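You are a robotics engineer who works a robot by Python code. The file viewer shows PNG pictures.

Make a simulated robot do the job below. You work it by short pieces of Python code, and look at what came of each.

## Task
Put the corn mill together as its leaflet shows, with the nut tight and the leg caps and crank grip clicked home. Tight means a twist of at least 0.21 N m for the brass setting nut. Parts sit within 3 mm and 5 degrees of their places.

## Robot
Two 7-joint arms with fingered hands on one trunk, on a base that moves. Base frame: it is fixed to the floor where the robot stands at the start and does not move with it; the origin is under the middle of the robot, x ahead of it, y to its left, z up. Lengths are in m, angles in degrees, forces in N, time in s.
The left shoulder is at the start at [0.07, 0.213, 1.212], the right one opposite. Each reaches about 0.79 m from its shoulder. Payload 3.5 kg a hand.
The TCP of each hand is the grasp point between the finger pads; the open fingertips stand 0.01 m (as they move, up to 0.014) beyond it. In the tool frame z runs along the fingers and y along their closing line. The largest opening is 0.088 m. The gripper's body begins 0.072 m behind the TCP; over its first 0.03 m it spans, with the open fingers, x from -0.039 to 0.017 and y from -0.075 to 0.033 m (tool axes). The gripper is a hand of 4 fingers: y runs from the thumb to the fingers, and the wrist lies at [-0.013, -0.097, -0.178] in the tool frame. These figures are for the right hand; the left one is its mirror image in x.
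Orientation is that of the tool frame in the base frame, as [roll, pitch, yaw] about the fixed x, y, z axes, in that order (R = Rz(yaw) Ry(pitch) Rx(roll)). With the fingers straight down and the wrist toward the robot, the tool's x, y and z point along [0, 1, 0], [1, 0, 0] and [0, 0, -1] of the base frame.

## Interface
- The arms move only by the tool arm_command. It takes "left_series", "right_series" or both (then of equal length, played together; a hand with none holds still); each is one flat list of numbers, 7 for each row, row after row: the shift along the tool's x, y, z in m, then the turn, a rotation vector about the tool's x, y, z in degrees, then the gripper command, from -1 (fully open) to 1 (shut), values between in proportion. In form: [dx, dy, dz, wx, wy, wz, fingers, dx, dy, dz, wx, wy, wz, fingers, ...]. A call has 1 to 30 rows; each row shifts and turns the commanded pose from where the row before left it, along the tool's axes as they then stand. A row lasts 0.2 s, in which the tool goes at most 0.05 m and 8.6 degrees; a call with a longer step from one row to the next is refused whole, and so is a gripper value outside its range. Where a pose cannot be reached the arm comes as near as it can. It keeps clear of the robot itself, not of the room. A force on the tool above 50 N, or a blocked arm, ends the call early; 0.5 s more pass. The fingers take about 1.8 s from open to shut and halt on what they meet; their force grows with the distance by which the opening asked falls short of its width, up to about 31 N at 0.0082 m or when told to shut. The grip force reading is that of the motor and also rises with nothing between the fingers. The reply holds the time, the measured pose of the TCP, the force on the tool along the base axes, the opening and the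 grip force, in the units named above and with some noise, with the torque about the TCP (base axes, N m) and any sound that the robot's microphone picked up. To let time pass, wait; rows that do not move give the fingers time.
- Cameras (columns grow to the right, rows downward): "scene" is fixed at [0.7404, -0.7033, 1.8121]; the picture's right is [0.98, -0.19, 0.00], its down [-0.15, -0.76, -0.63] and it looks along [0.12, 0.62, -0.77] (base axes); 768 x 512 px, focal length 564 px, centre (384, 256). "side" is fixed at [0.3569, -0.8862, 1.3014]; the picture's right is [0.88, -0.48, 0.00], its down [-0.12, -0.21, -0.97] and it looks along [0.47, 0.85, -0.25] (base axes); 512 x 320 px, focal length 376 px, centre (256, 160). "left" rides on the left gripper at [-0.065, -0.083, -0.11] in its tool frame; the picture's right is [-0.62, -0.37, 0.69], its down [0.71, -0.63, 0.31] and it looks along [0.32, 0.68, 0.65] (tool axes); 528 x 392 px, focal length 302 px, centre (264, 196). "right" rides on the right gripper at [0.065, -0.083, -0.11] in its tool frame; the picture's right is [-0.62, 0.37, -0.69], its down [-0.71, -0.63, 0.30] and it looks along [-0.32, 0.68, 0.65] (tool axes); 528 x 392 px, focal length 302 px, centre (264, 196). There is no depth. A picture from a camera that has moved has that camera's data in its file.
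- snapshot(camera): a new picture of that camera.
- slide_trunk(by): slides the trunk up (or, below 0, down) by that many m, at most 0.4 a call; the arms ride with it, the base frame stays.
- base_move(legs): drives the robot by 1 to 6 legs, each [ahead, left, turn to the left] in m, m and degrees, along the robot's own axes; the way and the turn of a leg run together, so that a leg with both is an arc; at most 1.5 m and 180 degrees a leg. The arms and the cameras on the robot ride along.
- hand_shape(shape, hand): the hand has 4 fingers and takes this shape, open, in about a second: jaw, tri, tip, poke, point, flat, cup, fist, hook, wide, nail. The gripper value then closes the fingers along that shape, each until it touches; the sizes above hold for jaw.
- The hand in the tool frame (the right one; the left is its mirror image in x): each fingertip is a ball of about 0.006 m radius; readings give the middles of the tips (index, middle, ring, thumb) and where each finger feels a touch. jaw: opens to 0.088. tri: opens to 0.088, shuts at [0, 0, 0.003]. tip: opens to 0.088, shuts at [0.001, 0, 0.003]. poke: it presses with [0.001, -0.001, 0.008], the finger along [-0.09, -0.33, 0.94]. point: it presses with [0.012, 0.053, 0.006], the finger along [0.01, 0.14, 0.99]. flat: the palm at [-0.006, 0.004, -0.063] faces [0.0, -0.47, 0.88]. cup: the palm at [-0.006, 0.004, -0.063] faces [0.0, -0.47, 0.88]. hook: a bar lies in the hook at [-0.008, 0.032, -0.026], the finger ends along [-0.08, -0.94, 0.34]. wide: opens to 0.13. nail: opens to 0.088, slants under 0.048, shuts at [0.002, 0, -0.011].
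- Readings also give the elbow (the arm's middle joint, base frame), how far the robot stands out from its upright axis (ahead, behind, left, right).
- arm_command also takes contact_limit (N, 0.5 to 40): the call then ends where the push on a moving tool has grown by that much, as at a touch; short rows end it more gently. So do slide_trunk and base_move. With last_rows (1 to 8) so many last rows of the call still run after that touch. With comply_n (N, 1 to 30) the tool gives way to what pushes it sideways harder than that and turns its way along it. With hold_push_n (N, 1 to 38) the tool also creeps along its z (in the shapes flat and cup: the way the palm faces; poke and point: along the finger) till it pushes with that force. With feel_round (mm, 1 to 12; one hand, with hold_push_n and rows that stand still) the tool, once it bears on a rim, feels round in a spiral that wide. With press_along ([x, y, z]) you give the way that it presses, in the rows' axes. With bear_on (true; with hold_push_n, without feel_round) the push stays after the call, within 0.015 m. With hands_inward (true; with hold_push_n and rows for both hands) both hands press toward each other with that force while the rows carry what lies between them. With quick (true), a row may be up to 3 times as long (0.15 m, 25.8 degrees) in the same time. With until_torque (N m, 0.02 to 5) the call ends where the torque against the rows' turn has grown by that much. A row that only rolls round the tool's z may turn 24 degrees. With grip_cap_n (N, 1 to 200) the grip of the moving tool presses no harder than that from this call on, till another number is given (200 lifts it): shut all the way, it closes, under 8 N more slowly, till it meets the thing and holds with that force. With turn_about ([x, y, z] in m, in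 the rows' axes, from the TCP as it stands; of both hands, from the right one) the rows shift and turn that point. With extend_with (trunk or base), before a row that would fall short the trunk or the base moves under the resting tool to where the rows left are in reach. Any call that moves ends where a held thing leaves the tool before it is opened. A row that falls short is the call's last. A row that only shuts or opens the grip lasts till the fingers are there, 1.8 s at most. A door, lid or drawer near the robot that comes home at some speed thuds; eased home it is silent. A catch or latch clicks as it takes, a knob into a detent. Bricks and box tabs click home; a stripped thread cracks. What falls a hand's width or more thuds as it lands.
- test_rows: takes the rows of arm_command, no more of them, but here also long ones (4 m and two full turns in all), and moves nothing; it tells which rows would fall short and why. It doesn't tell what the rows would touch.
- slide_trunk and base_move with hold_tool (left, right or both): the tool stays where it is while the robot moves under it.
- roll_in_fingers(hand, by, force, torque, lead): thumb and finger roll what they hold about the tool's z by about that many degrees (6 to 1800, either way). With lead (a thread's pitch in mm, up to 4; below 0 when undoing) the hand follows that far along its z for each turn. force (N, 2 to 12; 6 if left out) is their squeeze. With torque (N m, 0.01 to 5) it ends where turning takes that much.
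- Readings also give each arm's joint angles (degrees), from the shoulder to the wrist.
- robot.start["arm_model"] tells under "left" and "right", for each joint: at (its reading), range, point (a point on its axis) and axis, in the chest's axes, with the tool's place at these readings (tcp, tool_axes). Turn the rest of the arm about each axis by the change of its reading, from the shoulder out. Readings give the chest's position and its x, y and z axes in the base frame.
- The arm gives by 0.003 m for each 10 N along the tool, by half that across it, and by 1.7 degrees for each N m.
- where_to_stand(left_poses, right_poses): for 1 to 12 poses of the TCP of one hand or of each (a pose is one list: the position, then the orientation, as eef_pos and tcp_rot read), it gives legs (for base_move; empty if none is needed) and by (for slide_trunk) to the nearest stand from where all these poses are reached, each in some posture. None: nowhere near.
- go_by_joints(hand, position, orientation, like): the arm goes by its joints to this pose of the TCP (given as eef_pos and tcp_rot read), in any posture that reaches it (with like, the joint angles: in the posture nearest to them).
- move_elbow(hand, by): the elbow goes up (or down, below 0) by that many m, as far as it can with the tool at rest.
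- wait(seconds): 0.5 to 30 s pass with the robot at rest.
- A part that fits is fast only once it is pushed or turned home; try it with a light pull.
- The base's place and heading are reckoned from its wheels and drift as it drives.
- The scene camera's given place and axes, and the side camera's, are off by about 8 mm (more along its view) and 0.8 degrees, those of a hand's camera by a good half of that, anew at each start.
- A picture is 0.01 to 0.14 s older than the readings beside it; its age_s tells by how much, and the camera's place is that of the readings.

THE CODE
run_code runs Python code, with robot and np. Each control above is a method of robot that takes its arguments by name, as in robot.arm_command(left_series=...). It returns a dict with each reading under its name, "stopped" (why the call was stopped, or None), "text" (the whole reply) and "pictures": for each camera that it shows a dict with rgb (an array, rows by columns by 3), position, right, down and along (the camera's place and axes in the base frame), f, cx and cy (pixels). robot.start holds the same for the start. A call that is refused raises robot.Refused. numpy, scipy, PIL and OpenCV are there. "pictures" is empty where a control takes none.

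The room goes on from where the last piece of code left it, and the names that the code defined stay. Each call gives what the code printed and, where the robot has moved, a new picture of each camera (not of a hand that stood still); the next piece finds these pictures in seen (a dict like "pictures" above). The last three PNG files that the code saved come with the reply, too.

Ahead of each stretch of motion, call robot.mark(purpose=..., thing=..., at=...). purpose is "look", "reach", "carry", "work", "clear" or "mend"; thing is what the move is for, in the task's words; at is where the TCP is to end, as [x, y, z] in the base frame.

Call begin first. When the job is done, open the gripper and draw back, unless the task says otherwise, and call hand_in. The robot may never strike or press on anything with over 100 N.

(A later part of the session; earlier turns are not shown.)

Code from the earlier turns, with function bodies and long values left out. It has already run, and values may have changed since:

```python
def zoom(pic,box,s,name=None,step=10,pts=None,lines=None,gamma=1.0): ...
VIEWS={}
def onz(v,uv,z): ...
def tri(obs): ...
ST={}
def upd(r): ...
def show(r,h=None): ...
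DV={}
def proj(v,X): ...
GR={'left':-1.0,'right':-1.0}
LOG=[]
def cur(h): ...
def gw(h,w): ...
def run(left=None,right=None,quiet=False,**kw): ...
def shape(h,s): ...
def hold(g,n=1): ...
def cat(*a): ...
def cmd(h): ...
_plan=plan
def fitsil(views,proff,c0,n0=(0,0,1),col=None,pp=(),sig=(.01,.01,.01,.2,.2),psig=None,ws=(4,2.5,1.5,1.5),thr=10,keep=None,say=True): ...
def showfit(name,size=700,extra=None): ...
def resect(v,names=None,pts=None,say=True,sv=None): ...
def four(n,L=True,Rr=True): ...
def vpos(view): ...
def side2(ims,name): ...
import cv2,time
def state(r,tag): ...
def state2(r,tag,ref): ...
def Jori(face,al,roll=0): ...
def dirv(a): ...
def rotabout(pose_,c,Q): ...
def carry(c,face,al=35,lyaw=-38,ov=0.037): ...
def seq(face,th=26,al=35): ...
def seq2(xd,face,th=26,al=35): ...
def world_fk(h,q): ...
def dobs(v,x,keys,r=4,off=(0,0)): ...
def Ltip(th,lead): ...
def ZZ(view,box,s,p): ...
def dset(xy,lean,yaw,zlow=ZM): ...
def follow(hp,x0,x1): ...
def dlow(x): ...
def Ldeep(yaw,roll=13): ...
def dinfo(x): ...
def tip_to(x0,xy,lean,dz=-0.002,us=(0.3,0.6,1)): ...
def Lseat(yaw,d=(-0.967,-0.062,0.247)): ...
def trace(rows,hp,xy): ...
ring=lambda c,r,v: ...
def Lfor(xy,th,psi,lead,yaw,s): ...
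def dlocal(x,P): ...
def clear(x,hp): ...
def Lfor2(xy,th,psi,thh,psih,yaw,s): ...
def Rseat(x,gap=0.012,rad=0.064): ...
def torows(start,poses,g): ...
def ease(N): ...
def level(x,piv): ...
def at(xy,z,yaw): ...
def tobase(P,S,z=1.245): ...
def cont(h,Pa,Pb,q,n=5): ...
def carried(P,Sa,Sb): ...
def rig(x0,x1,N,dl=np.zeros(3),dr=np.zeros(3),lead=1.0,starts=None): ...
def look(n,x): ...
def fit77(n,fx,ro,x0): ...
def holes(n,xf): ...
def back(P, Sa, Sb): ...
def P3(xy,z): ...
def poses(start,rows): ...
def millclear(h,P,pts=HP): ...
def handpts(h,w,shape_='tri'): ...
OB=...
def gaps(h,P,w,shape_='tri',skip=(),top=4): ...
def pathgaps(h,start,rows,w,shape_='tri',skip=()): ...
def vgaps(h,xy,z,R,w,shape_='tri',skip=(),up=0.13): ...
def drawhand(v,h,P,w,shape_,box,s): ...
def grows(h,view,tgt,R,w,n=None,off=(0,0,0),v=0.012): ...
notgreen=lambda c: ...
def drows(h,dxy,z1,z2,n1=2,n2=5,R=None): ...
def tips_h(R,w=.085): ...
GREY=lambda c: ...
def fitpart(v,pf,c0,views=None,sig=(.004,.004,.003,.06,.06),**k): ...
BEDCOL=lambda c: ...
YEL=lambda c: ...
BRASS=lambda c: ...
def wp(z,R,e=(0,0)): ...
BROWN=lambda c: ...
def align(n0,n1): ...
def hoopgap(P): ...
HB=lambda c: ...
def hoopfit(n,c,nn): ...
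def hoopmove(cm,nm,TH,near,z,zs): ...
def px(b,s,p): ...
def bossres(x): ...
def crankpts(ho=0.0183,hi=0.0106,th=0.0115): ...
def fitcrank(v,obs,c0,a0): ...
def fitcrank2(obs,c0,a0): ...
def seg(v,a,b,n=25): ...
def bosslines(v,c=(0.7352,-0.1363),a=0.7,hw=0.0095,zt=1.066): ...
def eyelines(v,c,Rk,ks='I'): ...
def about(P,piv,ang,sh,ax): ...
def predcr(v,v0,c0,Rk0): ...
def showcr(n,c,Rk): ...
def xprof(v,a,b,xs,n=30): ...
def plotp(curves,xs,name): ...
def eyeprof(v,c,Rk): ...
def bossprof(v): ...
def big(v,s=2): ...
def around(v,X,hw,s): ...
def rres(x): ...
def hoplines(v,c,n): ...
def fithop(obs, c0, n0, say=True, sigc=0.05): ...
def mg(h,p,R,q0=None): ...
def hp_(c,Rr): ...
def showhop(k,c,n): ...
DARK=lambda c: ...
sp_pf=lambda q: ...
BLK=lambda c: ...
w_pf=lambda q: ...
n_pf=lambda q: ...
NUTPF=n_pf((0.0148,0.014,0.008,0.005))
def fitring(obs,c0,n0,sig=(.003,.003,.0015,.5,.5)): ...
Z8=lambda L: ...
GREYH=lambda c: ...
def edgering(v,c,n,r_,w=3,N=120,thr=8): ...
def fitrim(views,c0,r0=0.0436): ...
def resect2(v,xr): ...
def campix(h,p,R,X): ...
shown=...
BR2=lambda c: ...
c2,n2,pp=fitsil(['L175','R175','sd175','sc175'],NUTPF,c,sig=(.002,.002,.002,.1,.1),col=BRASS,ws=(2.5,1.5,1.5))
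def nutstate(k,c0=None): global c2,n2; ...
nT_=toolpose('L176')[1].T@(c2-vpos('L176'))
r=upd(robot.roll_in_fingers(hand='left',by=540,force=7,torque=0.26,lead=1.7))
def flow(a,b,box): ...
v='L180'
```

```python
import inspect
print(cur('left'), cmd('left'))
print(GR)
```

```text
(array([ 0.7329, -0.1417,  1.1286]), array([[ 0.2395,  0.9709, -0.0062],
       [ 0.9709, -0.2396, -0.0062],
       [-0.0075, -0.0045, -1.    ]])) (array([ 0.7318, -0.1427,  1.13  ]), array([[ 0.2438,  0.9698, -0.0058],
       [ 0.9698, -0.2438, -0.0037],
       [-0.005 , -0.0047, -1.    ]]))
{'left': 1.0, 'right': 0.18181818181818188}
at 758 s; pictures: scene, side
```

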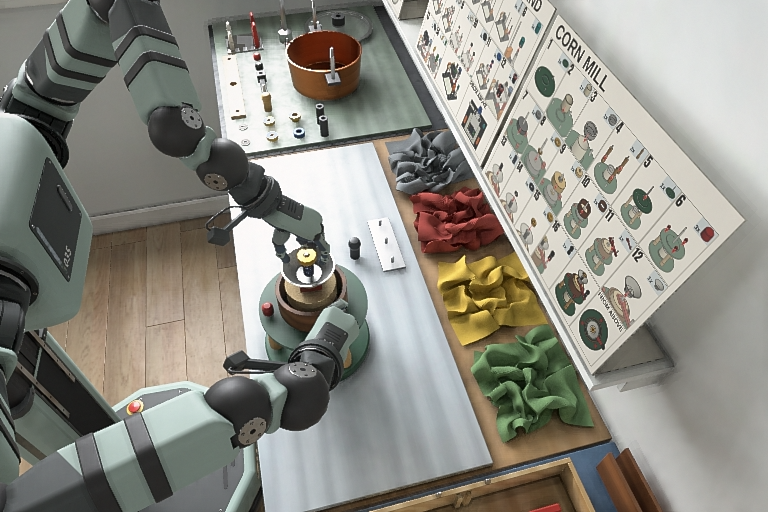

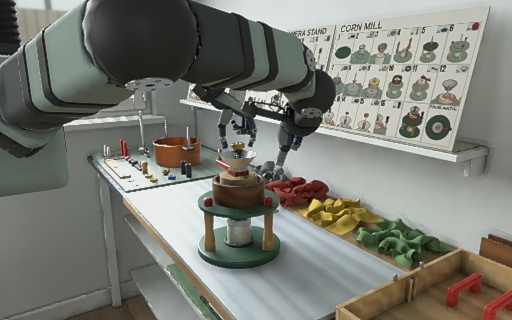

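```python
print(LOG[-1].get('text'))
print(ST['left_fingertips'], ST.get('left_width'))
print(c2,n2,nT_)
nutstate('200',c0=c2)
zoom(VIEWS['L200'],(0,0,528,392),2,'a.png',step=40)
zoom(VIEWS['R200'],(0,0,528,392),2,'b.png',step=40)
```

```text
t: 758.1
left_eef_pos: [0.7329, -0.1432, 1.1301]
left_tcp_rot: [-179.7, 0.4, 76.0]
left_wrist_force: [-0.1, -0.1, 0.4]
left_wrist_torque: [0.01, -0.01, 0.02]
left_width: 0.0446
left_finger_force: 0.0
left_shape: tip
left_fingertips: [[-0.0008, 0.0277, 0.0028], [0.0072, -0.0032, -0.0406], [0.0209, -0.0053, -0.0466], [-0.0002, -0.0288, 0.0033]]
left_joint angles: [136.4, -2.3, 64.3, 101.4, 54.0, -3.2, 2.4]
left_elbow: [0.5381, 0.1097, 1.45]
right_eef_pos: [0.7444, -0.2925, 1.1294]
right_tcp_rot: [163.4, -15.6, 144.5]
right_wrist_force: [-0.6, 0.1, 0.3]
right_wrist_torque: [0.0, -0.02, -0.02]
right_width: 0.0372
right_finger_force: 0.0
right_shape: nail
right_fingertips: [[0.0015, 0.0233, -0.0116], [-0.0072, -0.0028, -0.0399], [-0.0213, -0.0064, -0.0458], [0.0015, -0.0253, -0.0112]]
right_joint angles: [137.4, 66.3, 40.0, 104.6, 22.8, -36.3, -77.6]
right_elbow: [0.4366, -0.5417, 1.331]
trunk travel left (down, up): [-0.807, 0.033]
robot x, y, heading: [0.2569, -0.0657, 0.2]
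stands out: [0.538, 0.265, 0.271, 0.551]
chest position: [0.2613, -0.0685, 1.2435]
chest axes: [[1.0, -0.0007, -0.0029], [0.0007, 1.0, 0.0017], [0.0029, -0.0017, 1.0]]
fingers rolled: 98.0
strokes: 3
stopped: the twist at the wrist rose to the torque asked for
[[-0.0008, 0.0277, 0.0028], [0.0072, -0.0032, -0.0406], [0.0209, -0.0053, -0.0466], [-0.0002, -0.0288, 0.0033]] 0.0446
[ 0.7364 -0.1348  1.1126] [-0.0143 -0.0416  0.999 ] [-0.0004 -0.0019  0.0131]
L200 [-0.9 -0.7 -1.5] [-0.33  0.01 -0.01] [(89, 0.43), (80, 0.44), (29, 0.48), (97, 0.32)]
R200 [-0.1 -0.4 -1.8] [-0.08  0.07 -0.02] [(67, 0.6), (66, 0.14), (63, 0.6), (81, 0.25)]
tcp [ 0.732  -0.1424  1.1272] pred [ 0.7364 -0.1348  1.1126]
c [ 0.7364 -0.1349  1.1126] lean [-0.78 -2.39] pp [] +- [0.2  0.2  0.17 0.68 0.76]
    {'L200': (123, 0.31), 'R200': (65, 0.23), 'sd200': (18, 0.26), 'sc200': (13, 0.23)}
in tool [0.0085 0.0025 0.0145]
at 758 s; pictures: a.png, b.png
```

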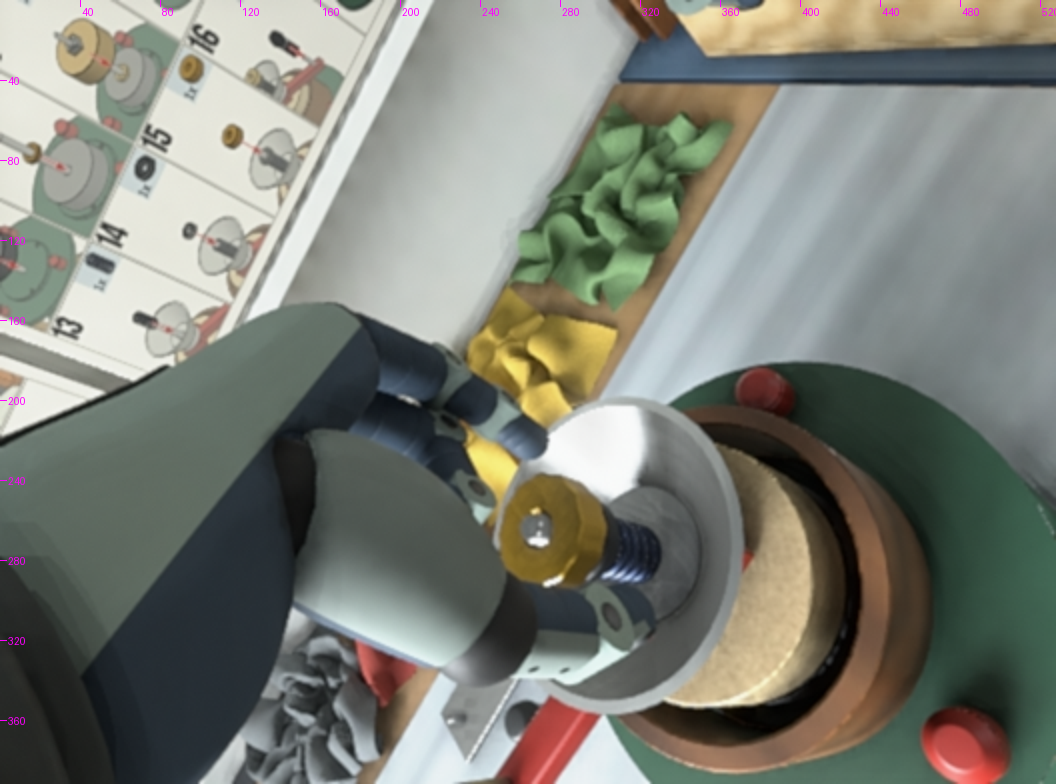

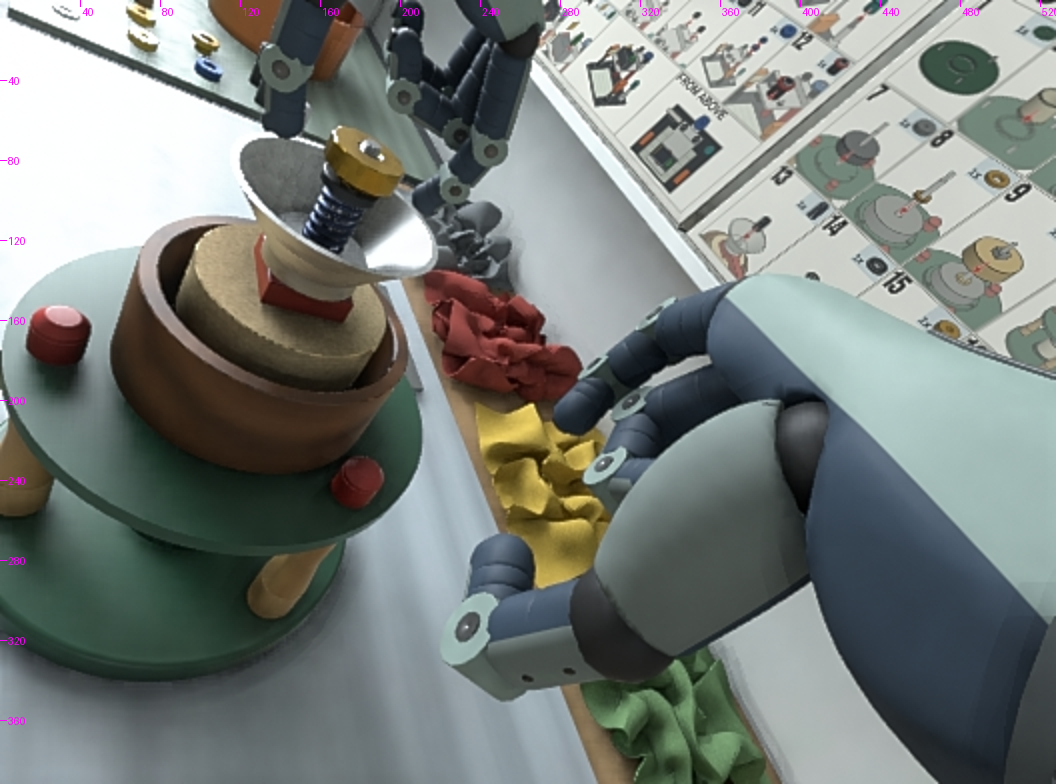

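```python
GR['left']=gw('left',0.045)
pc,Rc=cmd('left')
t=pc+Rc@np.array([0.0088,0.0030,0.002])
robot.mark(purpose='reach',thing='brass setting nut',at=list(map(float,t)))
rows=_plan('left',[(t,Rc)],start=(pc,Rc),n=4,g=gw('left',0.038))
print(np.round(rows,4))
r=run(left=cat(rows,hold(gw('left',0.038),1)),contact_limit=4)
print(ST['left_fingertips'])
nutstate('201',c0=c2)
zoom(VIEWS['L201'],(200,180,400,360),5,'a.png',step=20)
zoom(VIEWS['R201'],(100,0,260,140),6,'b.png',step=20)
```

```text
[[ 0.0011  0.0004  0.0003  0.     -0.      0.      0.027 ]
 [ 0.0033  0.0011  0.0007  0.      0.      0.      0.0767]
 [ 0.0033  0.0011  0.0007  0.      0.      0.      0.1264]
 [ 0.0011  0.0004  0.0003  0.      0.      0.      0.1364]]
t 759.3 stopped None
  > left joints allow a turn about the tool's z of: [160.0, -30.0]
  left [0.7365, -0.1343, 1.1291] [-179.7, 0.3, 76.0] F [0.0, -0.1, -0.2] T [0.0, -0.03, -0.01] w 0.039 g 0.1 q [136.1, -1.2, 63.5, 101.7, 53.4, -2.8, 1.3] el [0.5398, 0.1137, 1.4477]
   cam-tcp [ 0.7362 -0.1348  1.1264] [-179.7     0.44   75.93]
[[-0.0001, 0.025, 0.003], [0.0073, -0.0033, -0.039], [0.0207, -0.0057, -0.046], [-0.0001, -0.0263, 0.0025]]
L201 [ 0.5 -0.2 -1.3] [-0.31 -0.05 -0.04] [(97, 0.4), (78, 0.32), (17, 0.91), (97, 0.18)]
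R201 [-0.2 -0.2 -1.8] [-0.07  0.07 -0.02] [(70, 0.71), (66, 0.19), (62, 0.55), (81, 0.3)]
tcp [ 0.7368 -0.1351  1.1251] pred [ 0.7364 -0.1349  1.1126]
c [ 0.7365 -0.1349  1.1125] lean [-1.72 -2.41] pp [] +- [0.21 0.2  0.17 0.79 0.82]
    {'L201': (108, 0.33), 'R201': (65, 0.32), 'sd201': (13, 0.26), 'sc201': (13, 0.26)}
in tool [ 0.0002 -0.0003  0.0126]
at 759 s; pictures: scene, left, side, a.png, b.png
```

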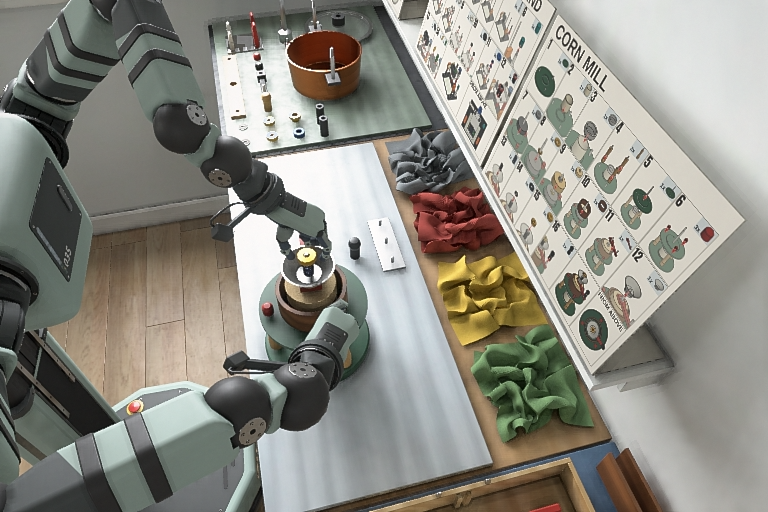

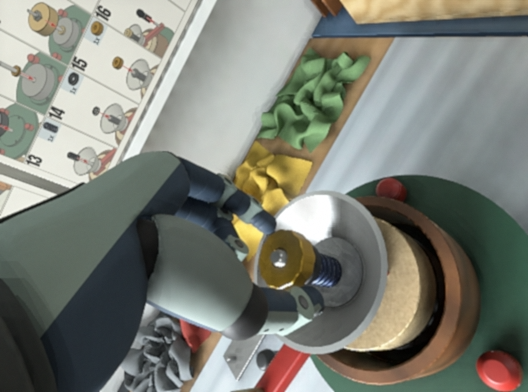

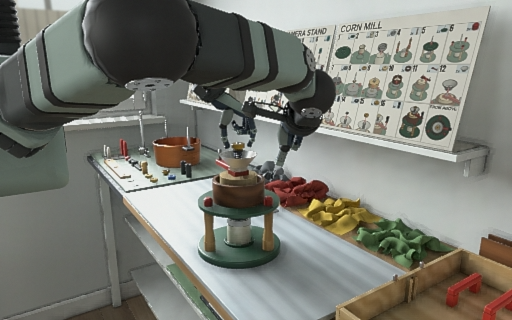

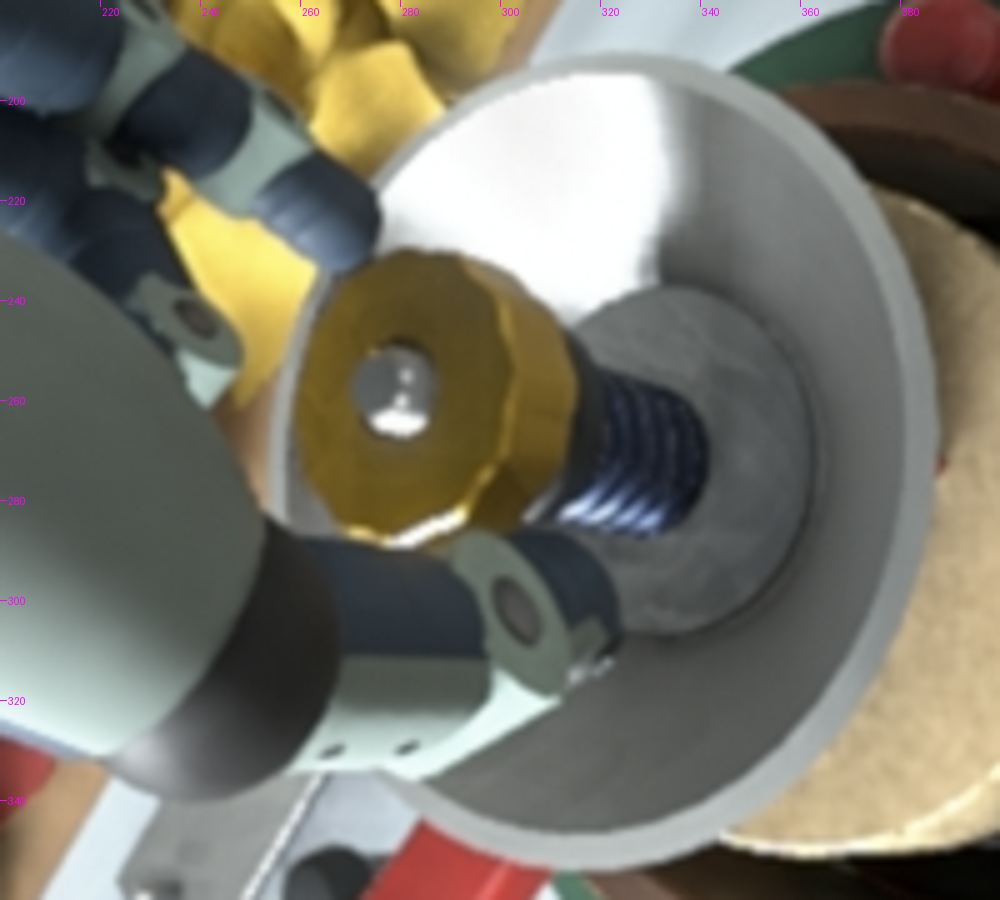

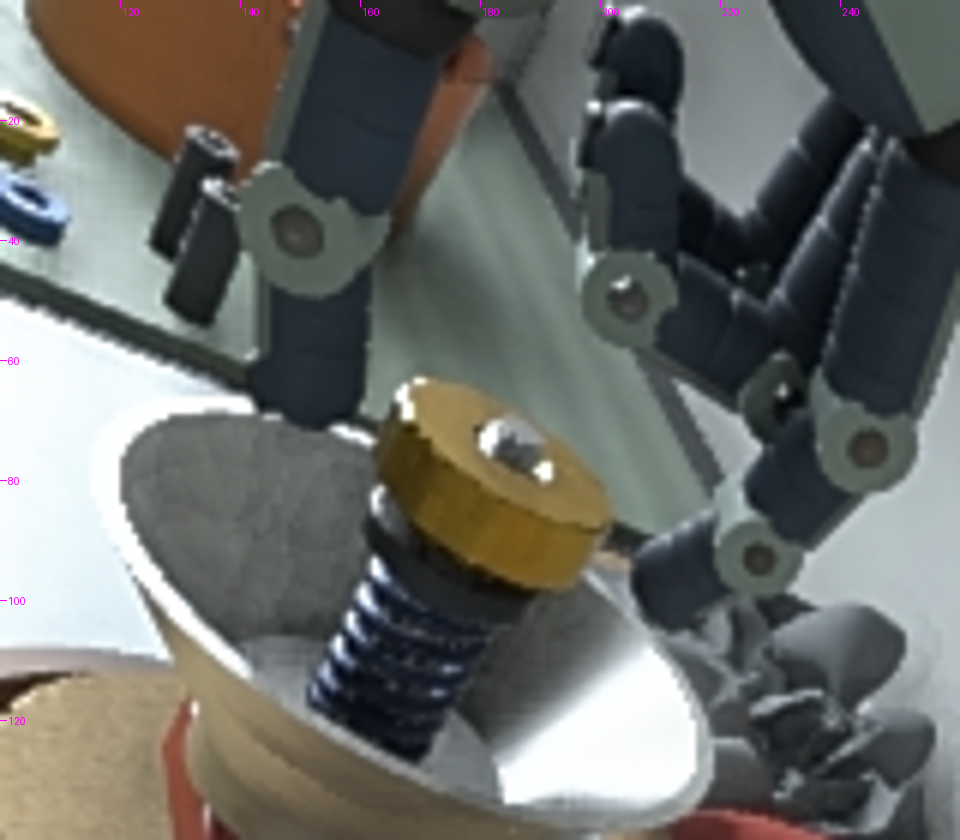

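```python
robot.mark(purpose='work',thing='brass setting nut',at=[0.7365,-0.1343,1.129])
r=run(left=hold(1.0,4),grip_cap_n=22)
print(r['text'])
four('202')
zoom(VIEWS['L202'],(200,180,400,360),5,'a.png',step=20)
zoom(VIEWS['R202'],(100,0,260,140),6,'b.png',step=20)
```

```text
t 761.5 stopped None
  > left joints allow a turn about the tool's z of: [160.0, -30.0]
  left [0.7364, -0.1345, 1.1288] [-179.6, 0.3, 75.9] F [-2.0, -1.2, -0.5] T [-0.03, 0.06, -0.03] w 0.0224 g 21.9 q [136.0, -1.2, 63.4, 101.7, 53.3, -2.8, 1.2] el [0.5434, 0.1187, 1.4468]
   cam-tcp [ 0.7361 -0.135   1.1261] [-179.68    0.46   75.85]
t: 761.5
left_eef_pos: [0.7364, -0.1345, 1.1288]
left_tcp_rot: [-179.6, 0.3, 75.9]
left_wrist_force: [-2.0, -1.2, -0.5]
left_mean force: [-0.87, -0.01, 0.19]
left_wrist_torque: [-0.03, 0.06, -0.03]
left_width: 0.0224
left_finger_force: 21.9
left_shape: tip
left_fingertips: [[0.0005, 0.0154, 0.0021], [0.007, -0.0022, -0.0479], [0.0211, -0.006, -0.0526], [0.0015, -0.0181, 0.0023]]
left_touch: [[0.0001, 0.0136, 0.0021], -, -, [-0.0008, -0.0154, 0.0014]]
left_joint angles: [136.0, -1.2, 63.4, 101.7, 53.3, -2.8, 1.2]
left_elbow: [0.5434, 0.1187, 1.4468]
right_eef_pos: [0.7441, -0.2927, 1.1294]
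right_tcp_rot: [163.4, -15.6, 144.5]
right_wrist_force: [-0.6, -0.1, 0.1]
right_mean force: [-0.07, 0.0, 0.07]
right_wrist_torque: [-0.02, 0.0, -0.03]
right_width: 0.0372
right_finger_force: 0.0
right_shape: nail
right_fingertips: [[0.0015, 0.0233, -0.0116], [-0.0072, -0.0028, -0.0399], [-0.0213, -0.0064, -0.0458], [0.0015, -0.0253, -0.0112]]
right_joint angles: [137.3, 66.3, 40.0, 104.5, 22.8, -36.4, -77.6]
right_elbow: [0.4365, -0.5436, 1.333]
left joints allow a turn about the tool's z of: [160.0, -30.0]
trunk travel left (down, up): [-0.807, 0.033]
robot x, y, heading: [0.2569, -0.0657, 0.2]
stands out: [0.537, 0.265, 0.273, 0.552]
chest position: [0.2608, -0.069, 1.2436]
chest axes: [[1.0, -0.0007, -0.0025], [0.0007, 1.0, 0.0018], [0.0025, -0.0018, 1.0]]
at 762 s; pictures: scene, left, side, a.png, b.png
```

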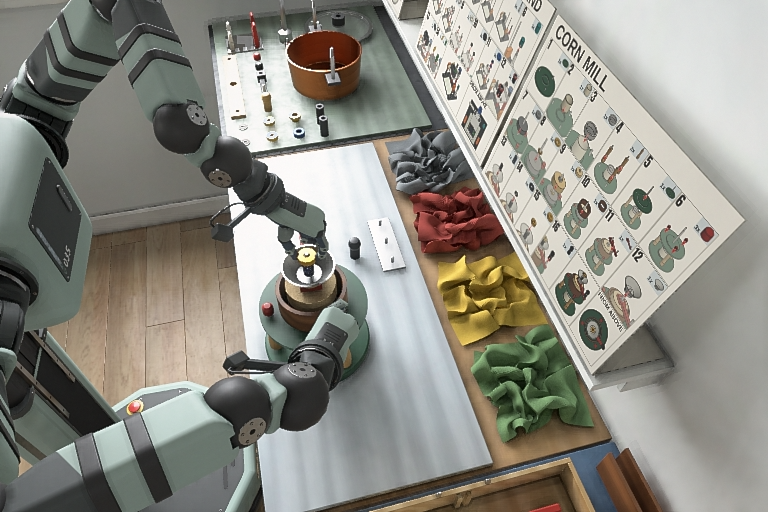

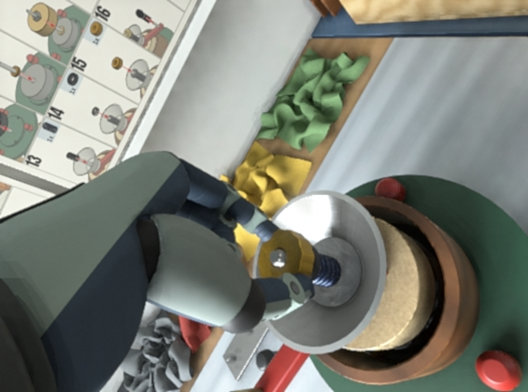

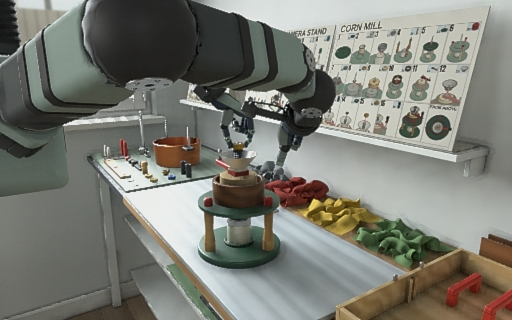

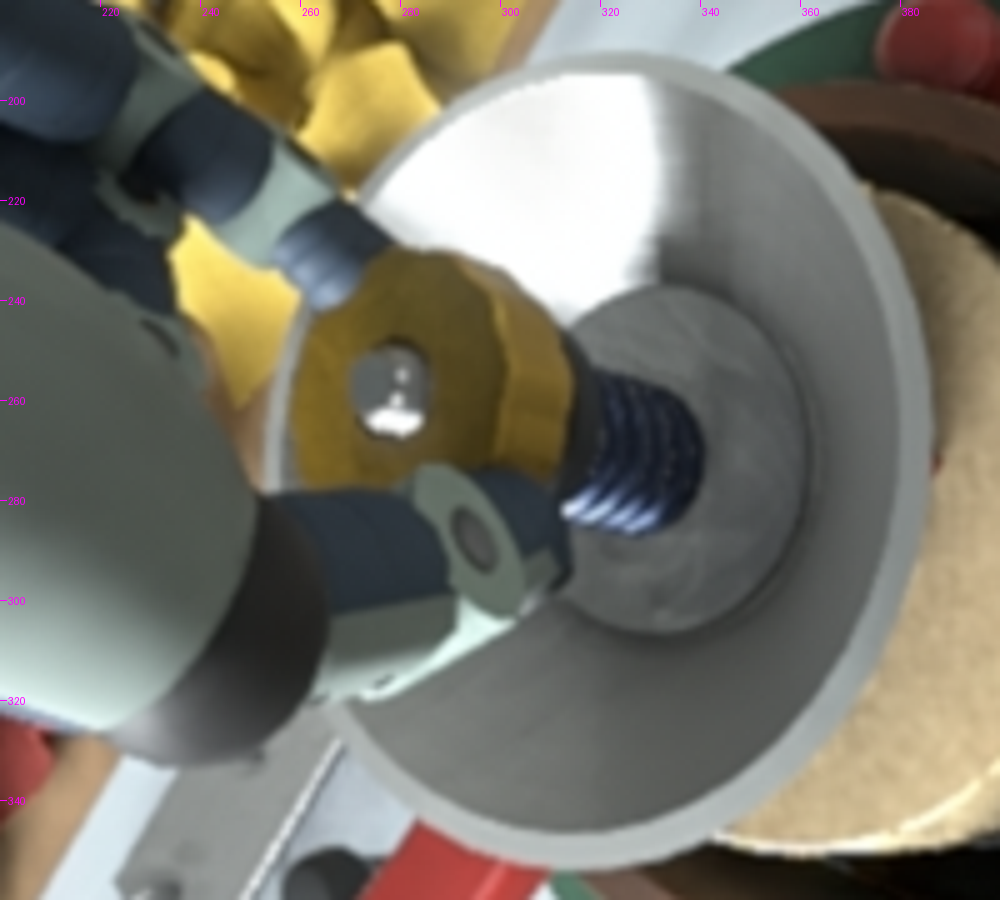

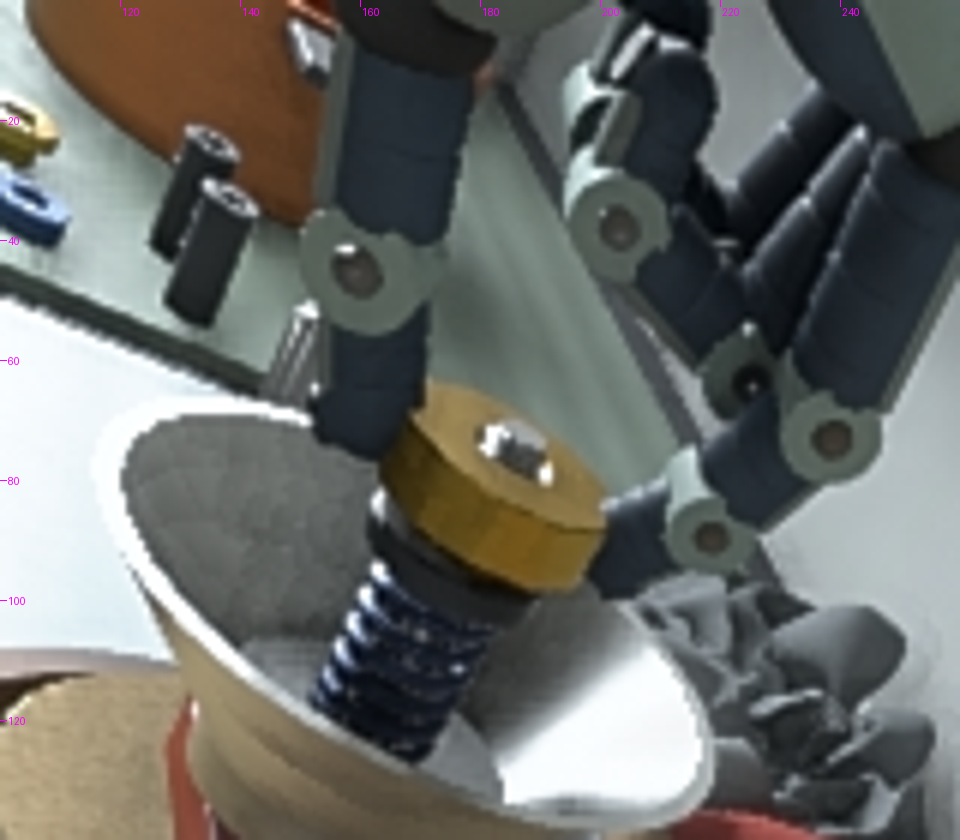

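```python
rows=np.array([[0,0,0,0,0,a,1.0] for a in [1.5]+[3.0]*19])
r=run(left=rows,until_torque=0.26,turn_about=[0.0,-0.0008,0.0])
print(r['text'])
four('203')
zoom(VIEWS['L203'],(200,180,400,360),5,'a.png',step=20)
zoom(VIEWS['R203'],(100,0,260,140),6,'b.png',step=20)
```

```text
t 765.4 stopped stopped in row 12 (left hand): the torque grew by the amount asked; the commanded pose is now the measured one
  > left joints allow a turn about the tool's z of: [130.0, -60.0]
  > stopped in row 12 (left hand): the torque grew by the amount asked; the commanded pose is now the measured one
  left [0.7366, -0.1342, 1.1291] [-179.7, 0.3, 46.7] F [-3.2, -0.2, 0.1] T [-0.01, 0.0, 0.27] w 0.0218 g 21.8 q [132.4, 9.2, 61.3, 102.8, 36.9, -6.3, -31.8] el [0.5565, 0.1681, 1.4308]
   cam-tcp [ 0.7353 -0.134   1.1266] [-179.56    0.31   46.72]
t: 765.4
left_eef_pos: [0.7366, -0.1342, 1.1291]
left_tcp_rot: [-179.7, 0.3, 46.7]
left_wrist_force: [-3.2, -0.2, 0.1]
left_wrist_torque: [-0.01, 0.0, 0.27]
left_width: 0.0218
left_finger_force: 21.8
left_shape: tip
left_fingertips: [[-0.0003, 0.0163, 0.0025], [0.0061, -0.0022, -0.0488], [0.0209, -0.0043, -0.0546], [-0.0016, -0.0175, 0.002]]
left_touch: [[-0.0008, 0.0139, 0.0024], -, -, [-0.0026, -0.014, 0.0017]]
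left_joint angles: [132.4, 9.2, 61.3, 102.8, 36.9, -6.3, -31.8]
left_elbow: [0.5565, 0.1681, 1.4308]
right_eef_pos: [0.744, -0.2929, 1.1294]
right_tcp_rot: [163.4, -15.6, 144.5]
right_wrist_force: [0.0, -0.7, 0.3]
right_wrist_torque: [0.04, -0.03, -0.03]
right_width: 0.0372
right_finger_force: 0.1
right_shape: nail
right_fingertips: [[0.0015, 0.0233, -0.0116], [-0.0072, -0.0028, -0.0399], [-0.0213, -0.0064, -0.0458], [0.0015, -0.0253, -0.0112]]
right_joint angles: [137.4, 66.3, 40.0, 104.5, 22.8, -36.4, -77.6]
right_elbow: [0.4338, -0.543, 1.3287]
left joints allow a turn about the tool's z of: [130.0, -60.0]
trunk travel left (down, up): [-0.807, 0.033]
robot x, y, heading: [0.2569, -0.0657, 0.2]
stands out: [0.537, 0.265, 0.296, 0.551]
chest position: [0.2607, -0.0687, 1.2435]
chest axes: [[1.0, -0.0007, -0.0024], [0.0007, 1.0, 0.0016], [0.0024, -0.0016, 1.0]]
stopped in row 12 (left hand): the torque grew by the amount asked; the commanded pose is now the measured one
at 765 s; pictures: scene, left, side, a.png, b.png
```

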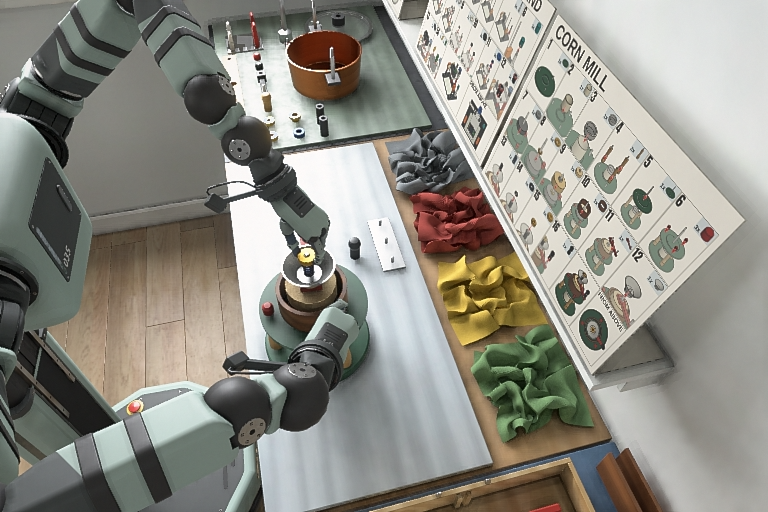

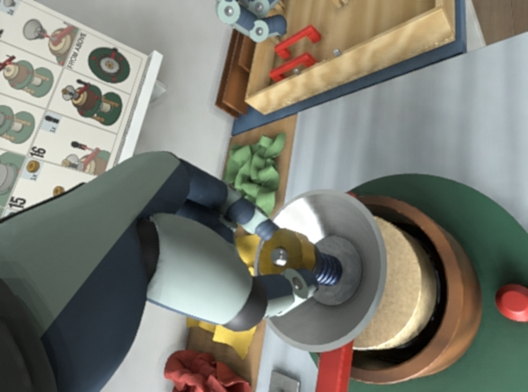

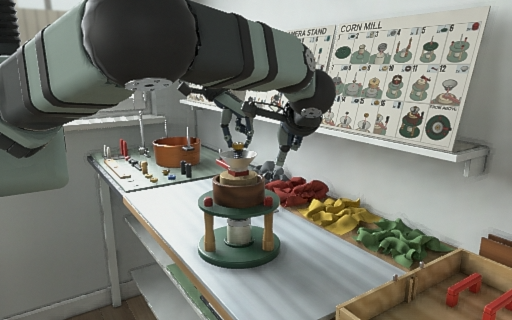

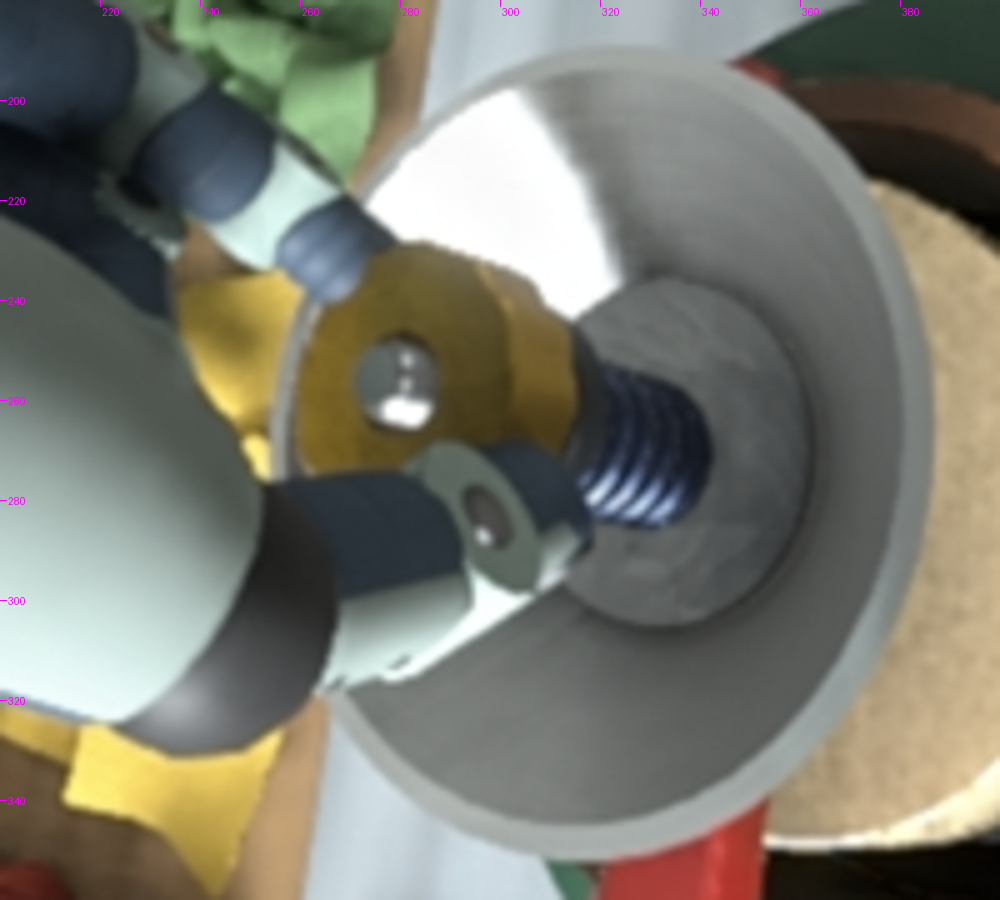

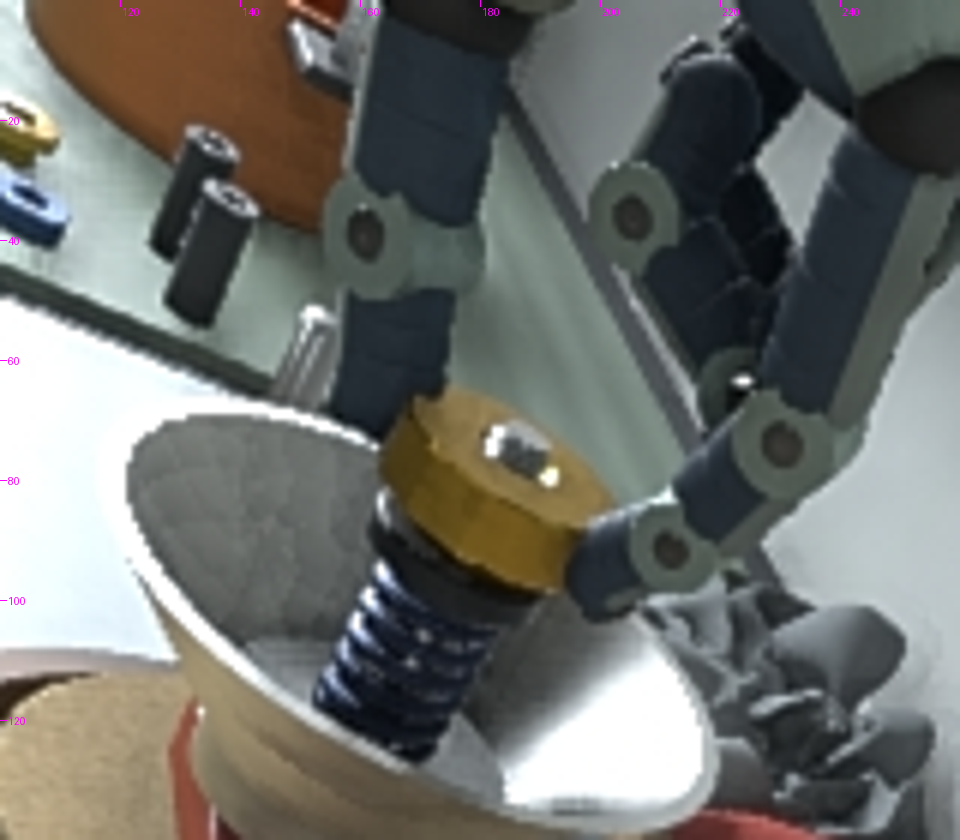

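```python
T=[];F=[]
for i in range(12):
    r=robot.snapshot(camera='side')
    if 'left_wrist_torque' not in r: print(r.keys()); break
    T.append(r['left_wrist_torque']);F.append(r['left_wrist_force'])
if T: print(np.array(T)[:,2], np.mean(T,0), np.mean(F,0), r.get('t'))
```

```text
dict_keys(['stopped', 'text', 'taken', 'pictures'])
at 765 s; pictures: none, as the robot has not moved
```

```python
T=[];F=[]
for i in range(3):
    r=upd(robot.wait(seconds=0.5))
    T.append(r['left_wrist_torque']);F.append(r['left_mean force'])
print(np.array(T), np.mean(T,0), np.mean(F,0), r.get('t'))
print(r['text'])
```

```text
[[ 0.    0.01  0.28]
 [ 0.02 -0.01  0.25]
 [ 0.    0.    0.29]] [0.0067 0.     0.2733] [-2.6767 -0.03   -0.1733] 766.9
t: 766.9
left_eef_pos: [0.7365, -0.1342, 1.1291]
left_tcp_rot: [-179.7, 0.3, 46.6]
left_wrist_force: [-2.0, -0.1, 0.0]
left_mean force: [-2.45, -0.06, 0.07]
left_wrist_torque: [0.0, 0.0, 0.29]
left_width: 0.0221
left_finger_force: 22.2
left_shape: tip
left_fingertips: [[-0.0011, 0.017, 0.0035], [0.0061, -0.0022, -0.0488], [0.0209, -0.0043, -0.0546], [0.0009, -0.0173, 0.0022]]
left_touch: [[-0.0013, 0.0142, 0.0029], -, -, [0.0004, -0.0137, 0.0023]]
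left_joint angles: [132.4, 9.2, 61.3, 102.8, 36.8, -6.2, -31.8]
left_elbow: [0.5565, 0.1681, 1.4308]
right_eef_pos: [0.744, -0.2927, 1.1295]
right_tcp_rot: [163.4, -15.6, 144.5]
right_wrist_force: [0.3, -0.3, -0.2]
right_mean force: [-0.03, -0.12, 0.08]
right_wrist_torque: [0.02, 0.02, -0.02]
right_width: 0.0372
right_finger_force: 0.1
right_shape: nail
right_fingertips: [[0.0015, 0.0233, -0.0116], [-0.0072, -0.0028, -0.0399], [-0.0213, -0.0064, -0.0458], [0.0015, -0.0253, -0.0112]]
right_joint angles: [137.4, 66.3, 40.0, 104.5, 22.8, -36.4, -77.6]
right_elbow: [0.4356, -0.5413, 1.3288]
trunk travel left (down, up): [-0.807, 0.033]
robot x, y, heading: [0.2569, -0.0657, 0.2]
stands out: [0.537, 0.265, 0.296, 0.551]
chest position: [0.2607, -0.0686, 1.2435]
chest axes: [[1.0, -0.0007, -0.0024], [0.0007, 1.0, 0.0015], [0.0024, -0.0015, 1.0]]
at 767 s; pictures: scene, side
```

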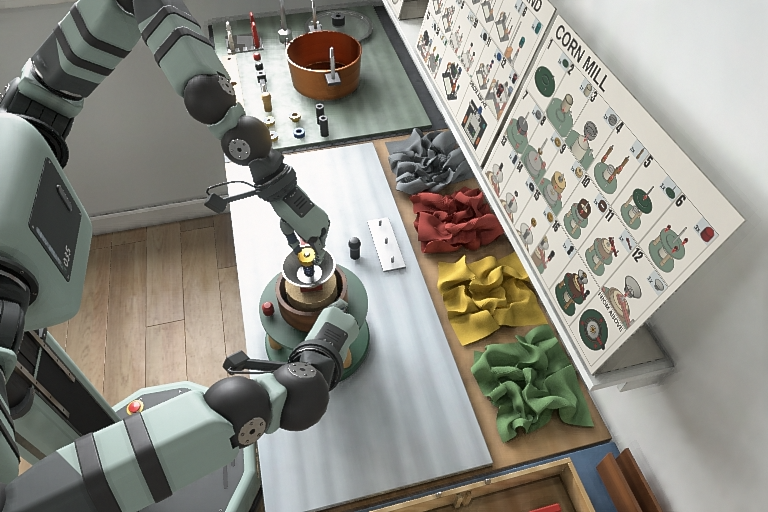

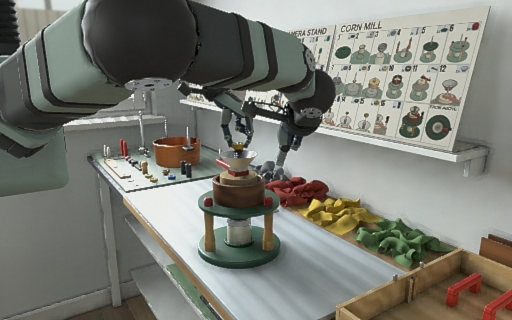

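```python
G0=np.array([0.8404,0.058,0.9136])
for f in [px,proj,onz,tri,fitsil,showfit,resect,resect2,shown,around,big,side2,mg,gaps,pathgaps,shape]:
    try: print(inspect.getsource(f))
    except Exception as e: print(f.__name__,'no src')
print(NUTPF, BLK, DARK)
print({k:OB[k] for k in OB})
```

```text
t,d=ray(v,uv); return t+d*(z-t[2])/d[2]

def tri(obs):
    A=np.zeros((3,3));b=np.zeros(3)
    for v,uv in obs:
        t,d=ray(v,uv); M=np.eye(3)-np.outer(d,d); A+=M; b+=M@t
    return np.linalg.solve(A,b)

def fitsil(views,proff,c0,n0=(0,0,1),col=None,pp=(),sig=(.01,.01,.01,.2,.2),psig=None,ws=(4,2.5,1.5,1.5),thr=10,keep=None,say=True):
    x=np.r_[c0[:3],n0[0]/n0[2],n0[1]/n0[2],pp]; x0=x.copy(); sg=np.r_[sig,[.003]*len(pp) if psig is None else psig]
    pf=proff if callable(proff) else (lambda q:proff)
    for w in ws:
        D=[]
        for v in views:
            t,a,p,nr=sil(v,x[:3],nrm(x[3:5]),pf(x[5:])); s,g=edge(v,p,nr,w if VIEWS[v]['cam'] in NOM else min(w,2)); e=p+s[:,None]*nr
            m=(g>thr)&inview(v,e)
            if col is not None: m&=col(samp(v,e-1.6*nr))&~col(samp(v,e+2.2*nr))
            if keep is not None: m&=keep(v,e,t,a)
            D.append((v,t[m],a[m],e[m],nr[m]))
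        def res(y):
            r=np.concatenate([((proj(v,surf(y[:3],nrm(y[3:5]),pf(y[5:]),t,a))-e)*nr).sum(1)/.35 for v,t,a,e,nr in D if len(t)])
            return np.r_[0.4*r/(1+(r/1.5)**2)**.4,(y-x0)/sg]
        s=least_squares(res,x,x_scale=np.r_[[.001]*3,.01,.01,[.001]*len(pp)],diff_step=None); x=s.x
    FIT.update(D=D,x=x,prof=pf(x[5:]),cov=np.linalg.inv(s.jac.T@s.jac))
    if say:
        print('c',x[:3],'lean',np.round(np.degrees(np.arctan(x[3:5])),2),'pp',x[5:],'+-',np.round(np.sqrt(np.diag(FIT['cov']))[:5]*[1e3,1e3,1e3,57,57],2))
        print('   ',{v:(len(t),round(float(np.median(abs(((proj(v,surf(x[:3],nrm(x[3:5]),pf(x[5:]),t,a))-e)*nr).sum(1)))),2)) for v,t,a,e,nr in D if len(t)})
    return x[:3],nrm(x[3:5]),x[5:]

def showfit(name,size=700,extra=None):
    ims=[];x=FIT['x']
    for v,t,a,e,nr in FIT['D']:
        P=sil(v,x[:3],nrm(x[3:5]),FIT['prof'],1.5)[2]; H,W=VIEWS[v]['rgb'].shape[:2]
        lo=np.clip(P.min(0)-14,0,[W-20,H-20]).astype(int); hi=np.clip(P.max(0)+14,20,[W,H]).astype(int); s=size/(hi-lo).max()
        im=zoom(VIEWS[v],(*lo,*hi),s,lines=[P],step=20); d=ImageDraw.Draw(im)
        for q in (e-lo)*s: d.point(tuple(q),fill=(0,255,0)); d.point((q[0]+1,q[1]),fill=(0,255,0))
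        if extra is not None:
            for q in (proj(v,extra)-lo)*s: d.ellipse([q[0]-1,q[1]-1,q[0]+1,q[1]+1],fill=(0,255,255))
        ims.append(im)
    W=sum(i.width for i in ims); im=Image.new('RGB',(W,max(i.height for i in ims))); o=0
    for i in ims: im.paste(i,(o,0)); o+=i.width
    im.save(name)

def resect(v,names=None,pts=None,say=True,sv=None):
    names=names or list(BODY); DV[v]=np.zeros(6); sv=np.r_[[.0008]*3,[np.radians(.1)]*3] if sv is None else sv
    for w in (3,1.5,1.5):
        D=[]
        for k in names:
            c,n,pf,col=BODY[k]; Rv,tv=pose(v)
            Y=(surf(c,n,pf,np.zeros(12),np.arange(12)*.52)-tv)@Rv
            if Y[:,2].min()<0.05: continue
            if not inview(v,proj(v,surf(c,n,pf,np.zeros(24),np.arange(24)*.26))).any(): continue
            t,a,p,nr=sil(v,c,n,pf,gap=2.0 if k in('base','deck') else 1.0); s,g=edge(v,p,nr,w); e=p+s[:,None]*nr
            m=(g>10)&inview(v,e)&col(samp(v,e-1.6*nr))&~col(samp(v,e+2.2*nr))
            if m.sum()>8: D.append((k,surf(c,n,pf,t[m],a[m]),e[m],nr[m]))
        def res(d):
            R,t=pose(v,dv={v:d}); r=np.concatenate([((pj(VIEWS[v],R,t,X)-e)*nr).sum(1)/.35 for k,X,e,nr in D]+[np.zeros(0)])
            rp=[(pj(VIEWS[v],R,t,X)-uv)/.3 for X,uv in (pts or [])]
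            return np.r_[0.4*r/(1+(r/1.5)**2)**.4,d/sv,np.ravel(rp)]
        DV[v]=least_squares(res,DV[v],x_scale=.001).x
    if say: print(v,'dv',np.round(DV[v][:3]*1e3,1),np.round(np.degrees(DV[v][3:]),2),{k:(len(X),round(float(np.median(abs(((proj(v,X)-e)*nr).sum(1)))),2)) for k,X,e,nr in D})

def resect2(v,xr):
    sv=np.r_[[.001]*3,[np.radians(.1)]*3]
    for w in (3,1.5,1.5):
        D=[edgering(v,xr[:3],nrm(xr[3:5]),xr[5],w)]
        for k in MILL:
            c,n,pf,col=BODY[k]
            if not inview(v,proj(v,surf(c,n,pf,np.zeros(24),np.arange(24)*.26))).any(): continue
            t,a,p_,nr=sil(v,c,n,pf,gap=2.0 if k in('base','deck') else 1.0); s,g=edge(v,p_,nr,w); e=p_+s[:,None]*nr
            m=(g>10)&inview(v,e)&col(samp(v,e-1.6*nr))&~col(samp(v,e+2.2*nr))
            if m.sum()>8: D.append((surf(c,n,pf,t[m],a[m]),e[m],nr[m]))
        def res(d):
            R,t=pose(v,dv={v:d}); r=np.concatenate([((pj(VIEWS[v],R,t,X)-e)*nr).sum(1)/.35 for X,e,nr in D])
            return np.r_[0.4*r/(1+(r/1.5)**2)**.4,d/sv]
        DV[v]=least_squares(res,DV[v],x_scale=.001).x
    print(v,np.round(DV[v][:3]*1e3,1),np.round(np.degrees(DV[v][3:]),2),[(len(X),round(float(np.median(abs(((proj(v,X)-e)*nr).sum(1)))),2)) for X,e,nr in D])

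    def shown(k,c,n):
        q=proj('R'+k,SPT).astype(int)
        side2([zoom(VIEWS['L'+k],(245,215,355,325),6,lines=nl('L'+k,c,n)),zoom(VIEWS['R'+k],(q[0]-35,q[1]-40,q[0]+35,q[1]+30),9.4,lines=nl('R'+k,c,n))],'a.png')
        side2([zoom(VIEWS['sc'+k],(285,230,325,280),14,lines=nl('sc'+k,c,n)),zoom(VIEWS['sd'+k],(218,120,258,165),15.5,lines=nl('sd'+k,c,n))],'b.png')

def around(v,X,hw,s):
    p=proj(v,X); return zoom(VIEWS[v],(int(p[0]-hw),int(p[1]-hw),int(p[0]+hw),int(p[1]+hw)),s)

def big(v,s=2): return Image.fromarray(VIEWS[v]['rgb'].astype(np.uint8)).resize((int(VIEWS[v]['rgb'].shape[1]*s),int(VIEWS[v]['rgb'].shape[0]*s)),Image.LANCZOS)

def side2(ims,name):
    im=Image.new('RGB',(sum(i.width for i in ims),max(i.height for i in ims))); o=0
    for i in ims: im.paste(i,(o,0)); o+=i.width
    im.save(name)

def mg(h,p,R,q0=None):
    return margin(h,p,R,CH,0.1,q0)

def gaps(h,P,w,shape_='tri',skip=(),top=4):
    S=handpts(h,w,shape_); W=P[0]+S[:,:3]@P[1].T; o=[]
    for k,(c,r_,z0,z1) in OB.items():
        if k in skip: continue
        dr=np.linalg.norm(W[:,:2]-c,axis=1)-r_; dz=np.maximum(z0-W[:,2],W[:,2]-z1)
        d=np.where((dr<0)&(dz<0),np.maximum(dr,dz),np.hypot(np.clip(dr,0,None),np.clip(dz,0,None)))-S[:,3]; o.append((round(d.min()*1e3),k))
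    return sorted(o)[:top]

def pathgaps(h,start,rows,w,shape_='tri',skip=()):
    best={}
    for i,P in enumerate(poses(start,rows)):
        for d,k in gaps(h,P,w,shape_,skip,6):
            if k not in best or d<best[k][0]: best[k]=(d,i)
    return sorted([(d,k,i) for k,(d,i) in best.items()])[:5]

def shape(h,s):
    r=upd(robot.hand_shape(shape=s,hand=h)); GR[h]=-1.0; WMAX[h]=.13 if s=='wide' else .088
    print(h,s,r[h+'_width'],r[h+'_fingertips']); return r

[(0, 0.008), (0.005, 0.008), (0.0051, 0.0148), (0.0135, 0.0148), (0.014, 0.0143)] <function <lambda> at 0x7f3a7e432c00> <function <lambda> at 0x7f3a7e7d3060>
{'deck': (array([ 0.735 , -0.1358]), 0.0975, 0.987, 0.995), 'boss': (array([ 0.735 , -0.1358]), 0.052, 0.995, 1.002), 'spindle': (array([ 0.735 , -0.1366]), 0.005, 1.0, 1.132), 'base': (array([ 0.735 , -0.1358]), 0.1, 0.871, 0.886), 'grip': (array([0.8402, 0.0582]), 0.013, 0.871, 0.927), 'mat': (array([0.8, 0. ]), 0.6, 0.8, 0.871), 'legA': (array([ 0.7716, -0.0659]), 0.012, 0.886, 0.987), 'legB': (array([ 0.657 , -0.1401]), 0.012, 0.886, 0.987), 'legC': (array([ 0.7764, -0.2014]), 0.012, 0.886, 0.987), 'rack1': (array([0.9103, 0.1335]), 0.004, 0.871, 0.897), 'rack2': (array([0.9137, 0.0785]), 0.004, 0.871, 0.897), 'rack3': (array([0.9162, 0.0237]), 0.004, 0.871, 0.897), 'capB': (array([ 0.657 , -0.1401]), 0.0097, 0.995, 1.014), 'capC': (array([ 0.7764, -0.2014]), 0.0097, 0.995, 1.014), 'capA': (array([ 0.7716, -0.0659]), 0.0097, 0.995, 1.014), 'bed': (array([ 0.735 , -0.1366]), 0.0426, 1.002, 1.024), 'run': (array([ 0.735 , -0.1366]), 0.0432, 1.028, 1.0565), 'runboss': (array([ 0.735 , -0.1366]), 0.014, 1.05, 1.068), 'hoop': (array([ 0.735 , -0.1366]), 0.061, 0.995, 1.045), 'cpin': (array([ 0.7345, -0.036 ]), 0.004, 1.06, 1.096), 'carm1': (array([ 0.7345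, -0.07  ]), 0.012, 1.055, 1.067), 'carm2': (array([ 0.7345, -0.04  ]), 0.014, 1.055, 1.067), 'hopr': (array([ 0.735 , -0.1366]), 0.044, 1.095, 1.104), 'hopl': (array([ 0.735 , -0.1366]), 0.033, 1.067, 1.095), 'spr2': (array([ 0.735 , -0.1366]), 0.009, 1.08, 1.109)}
at 767 s; pictures: none, as the robot has not moved
```

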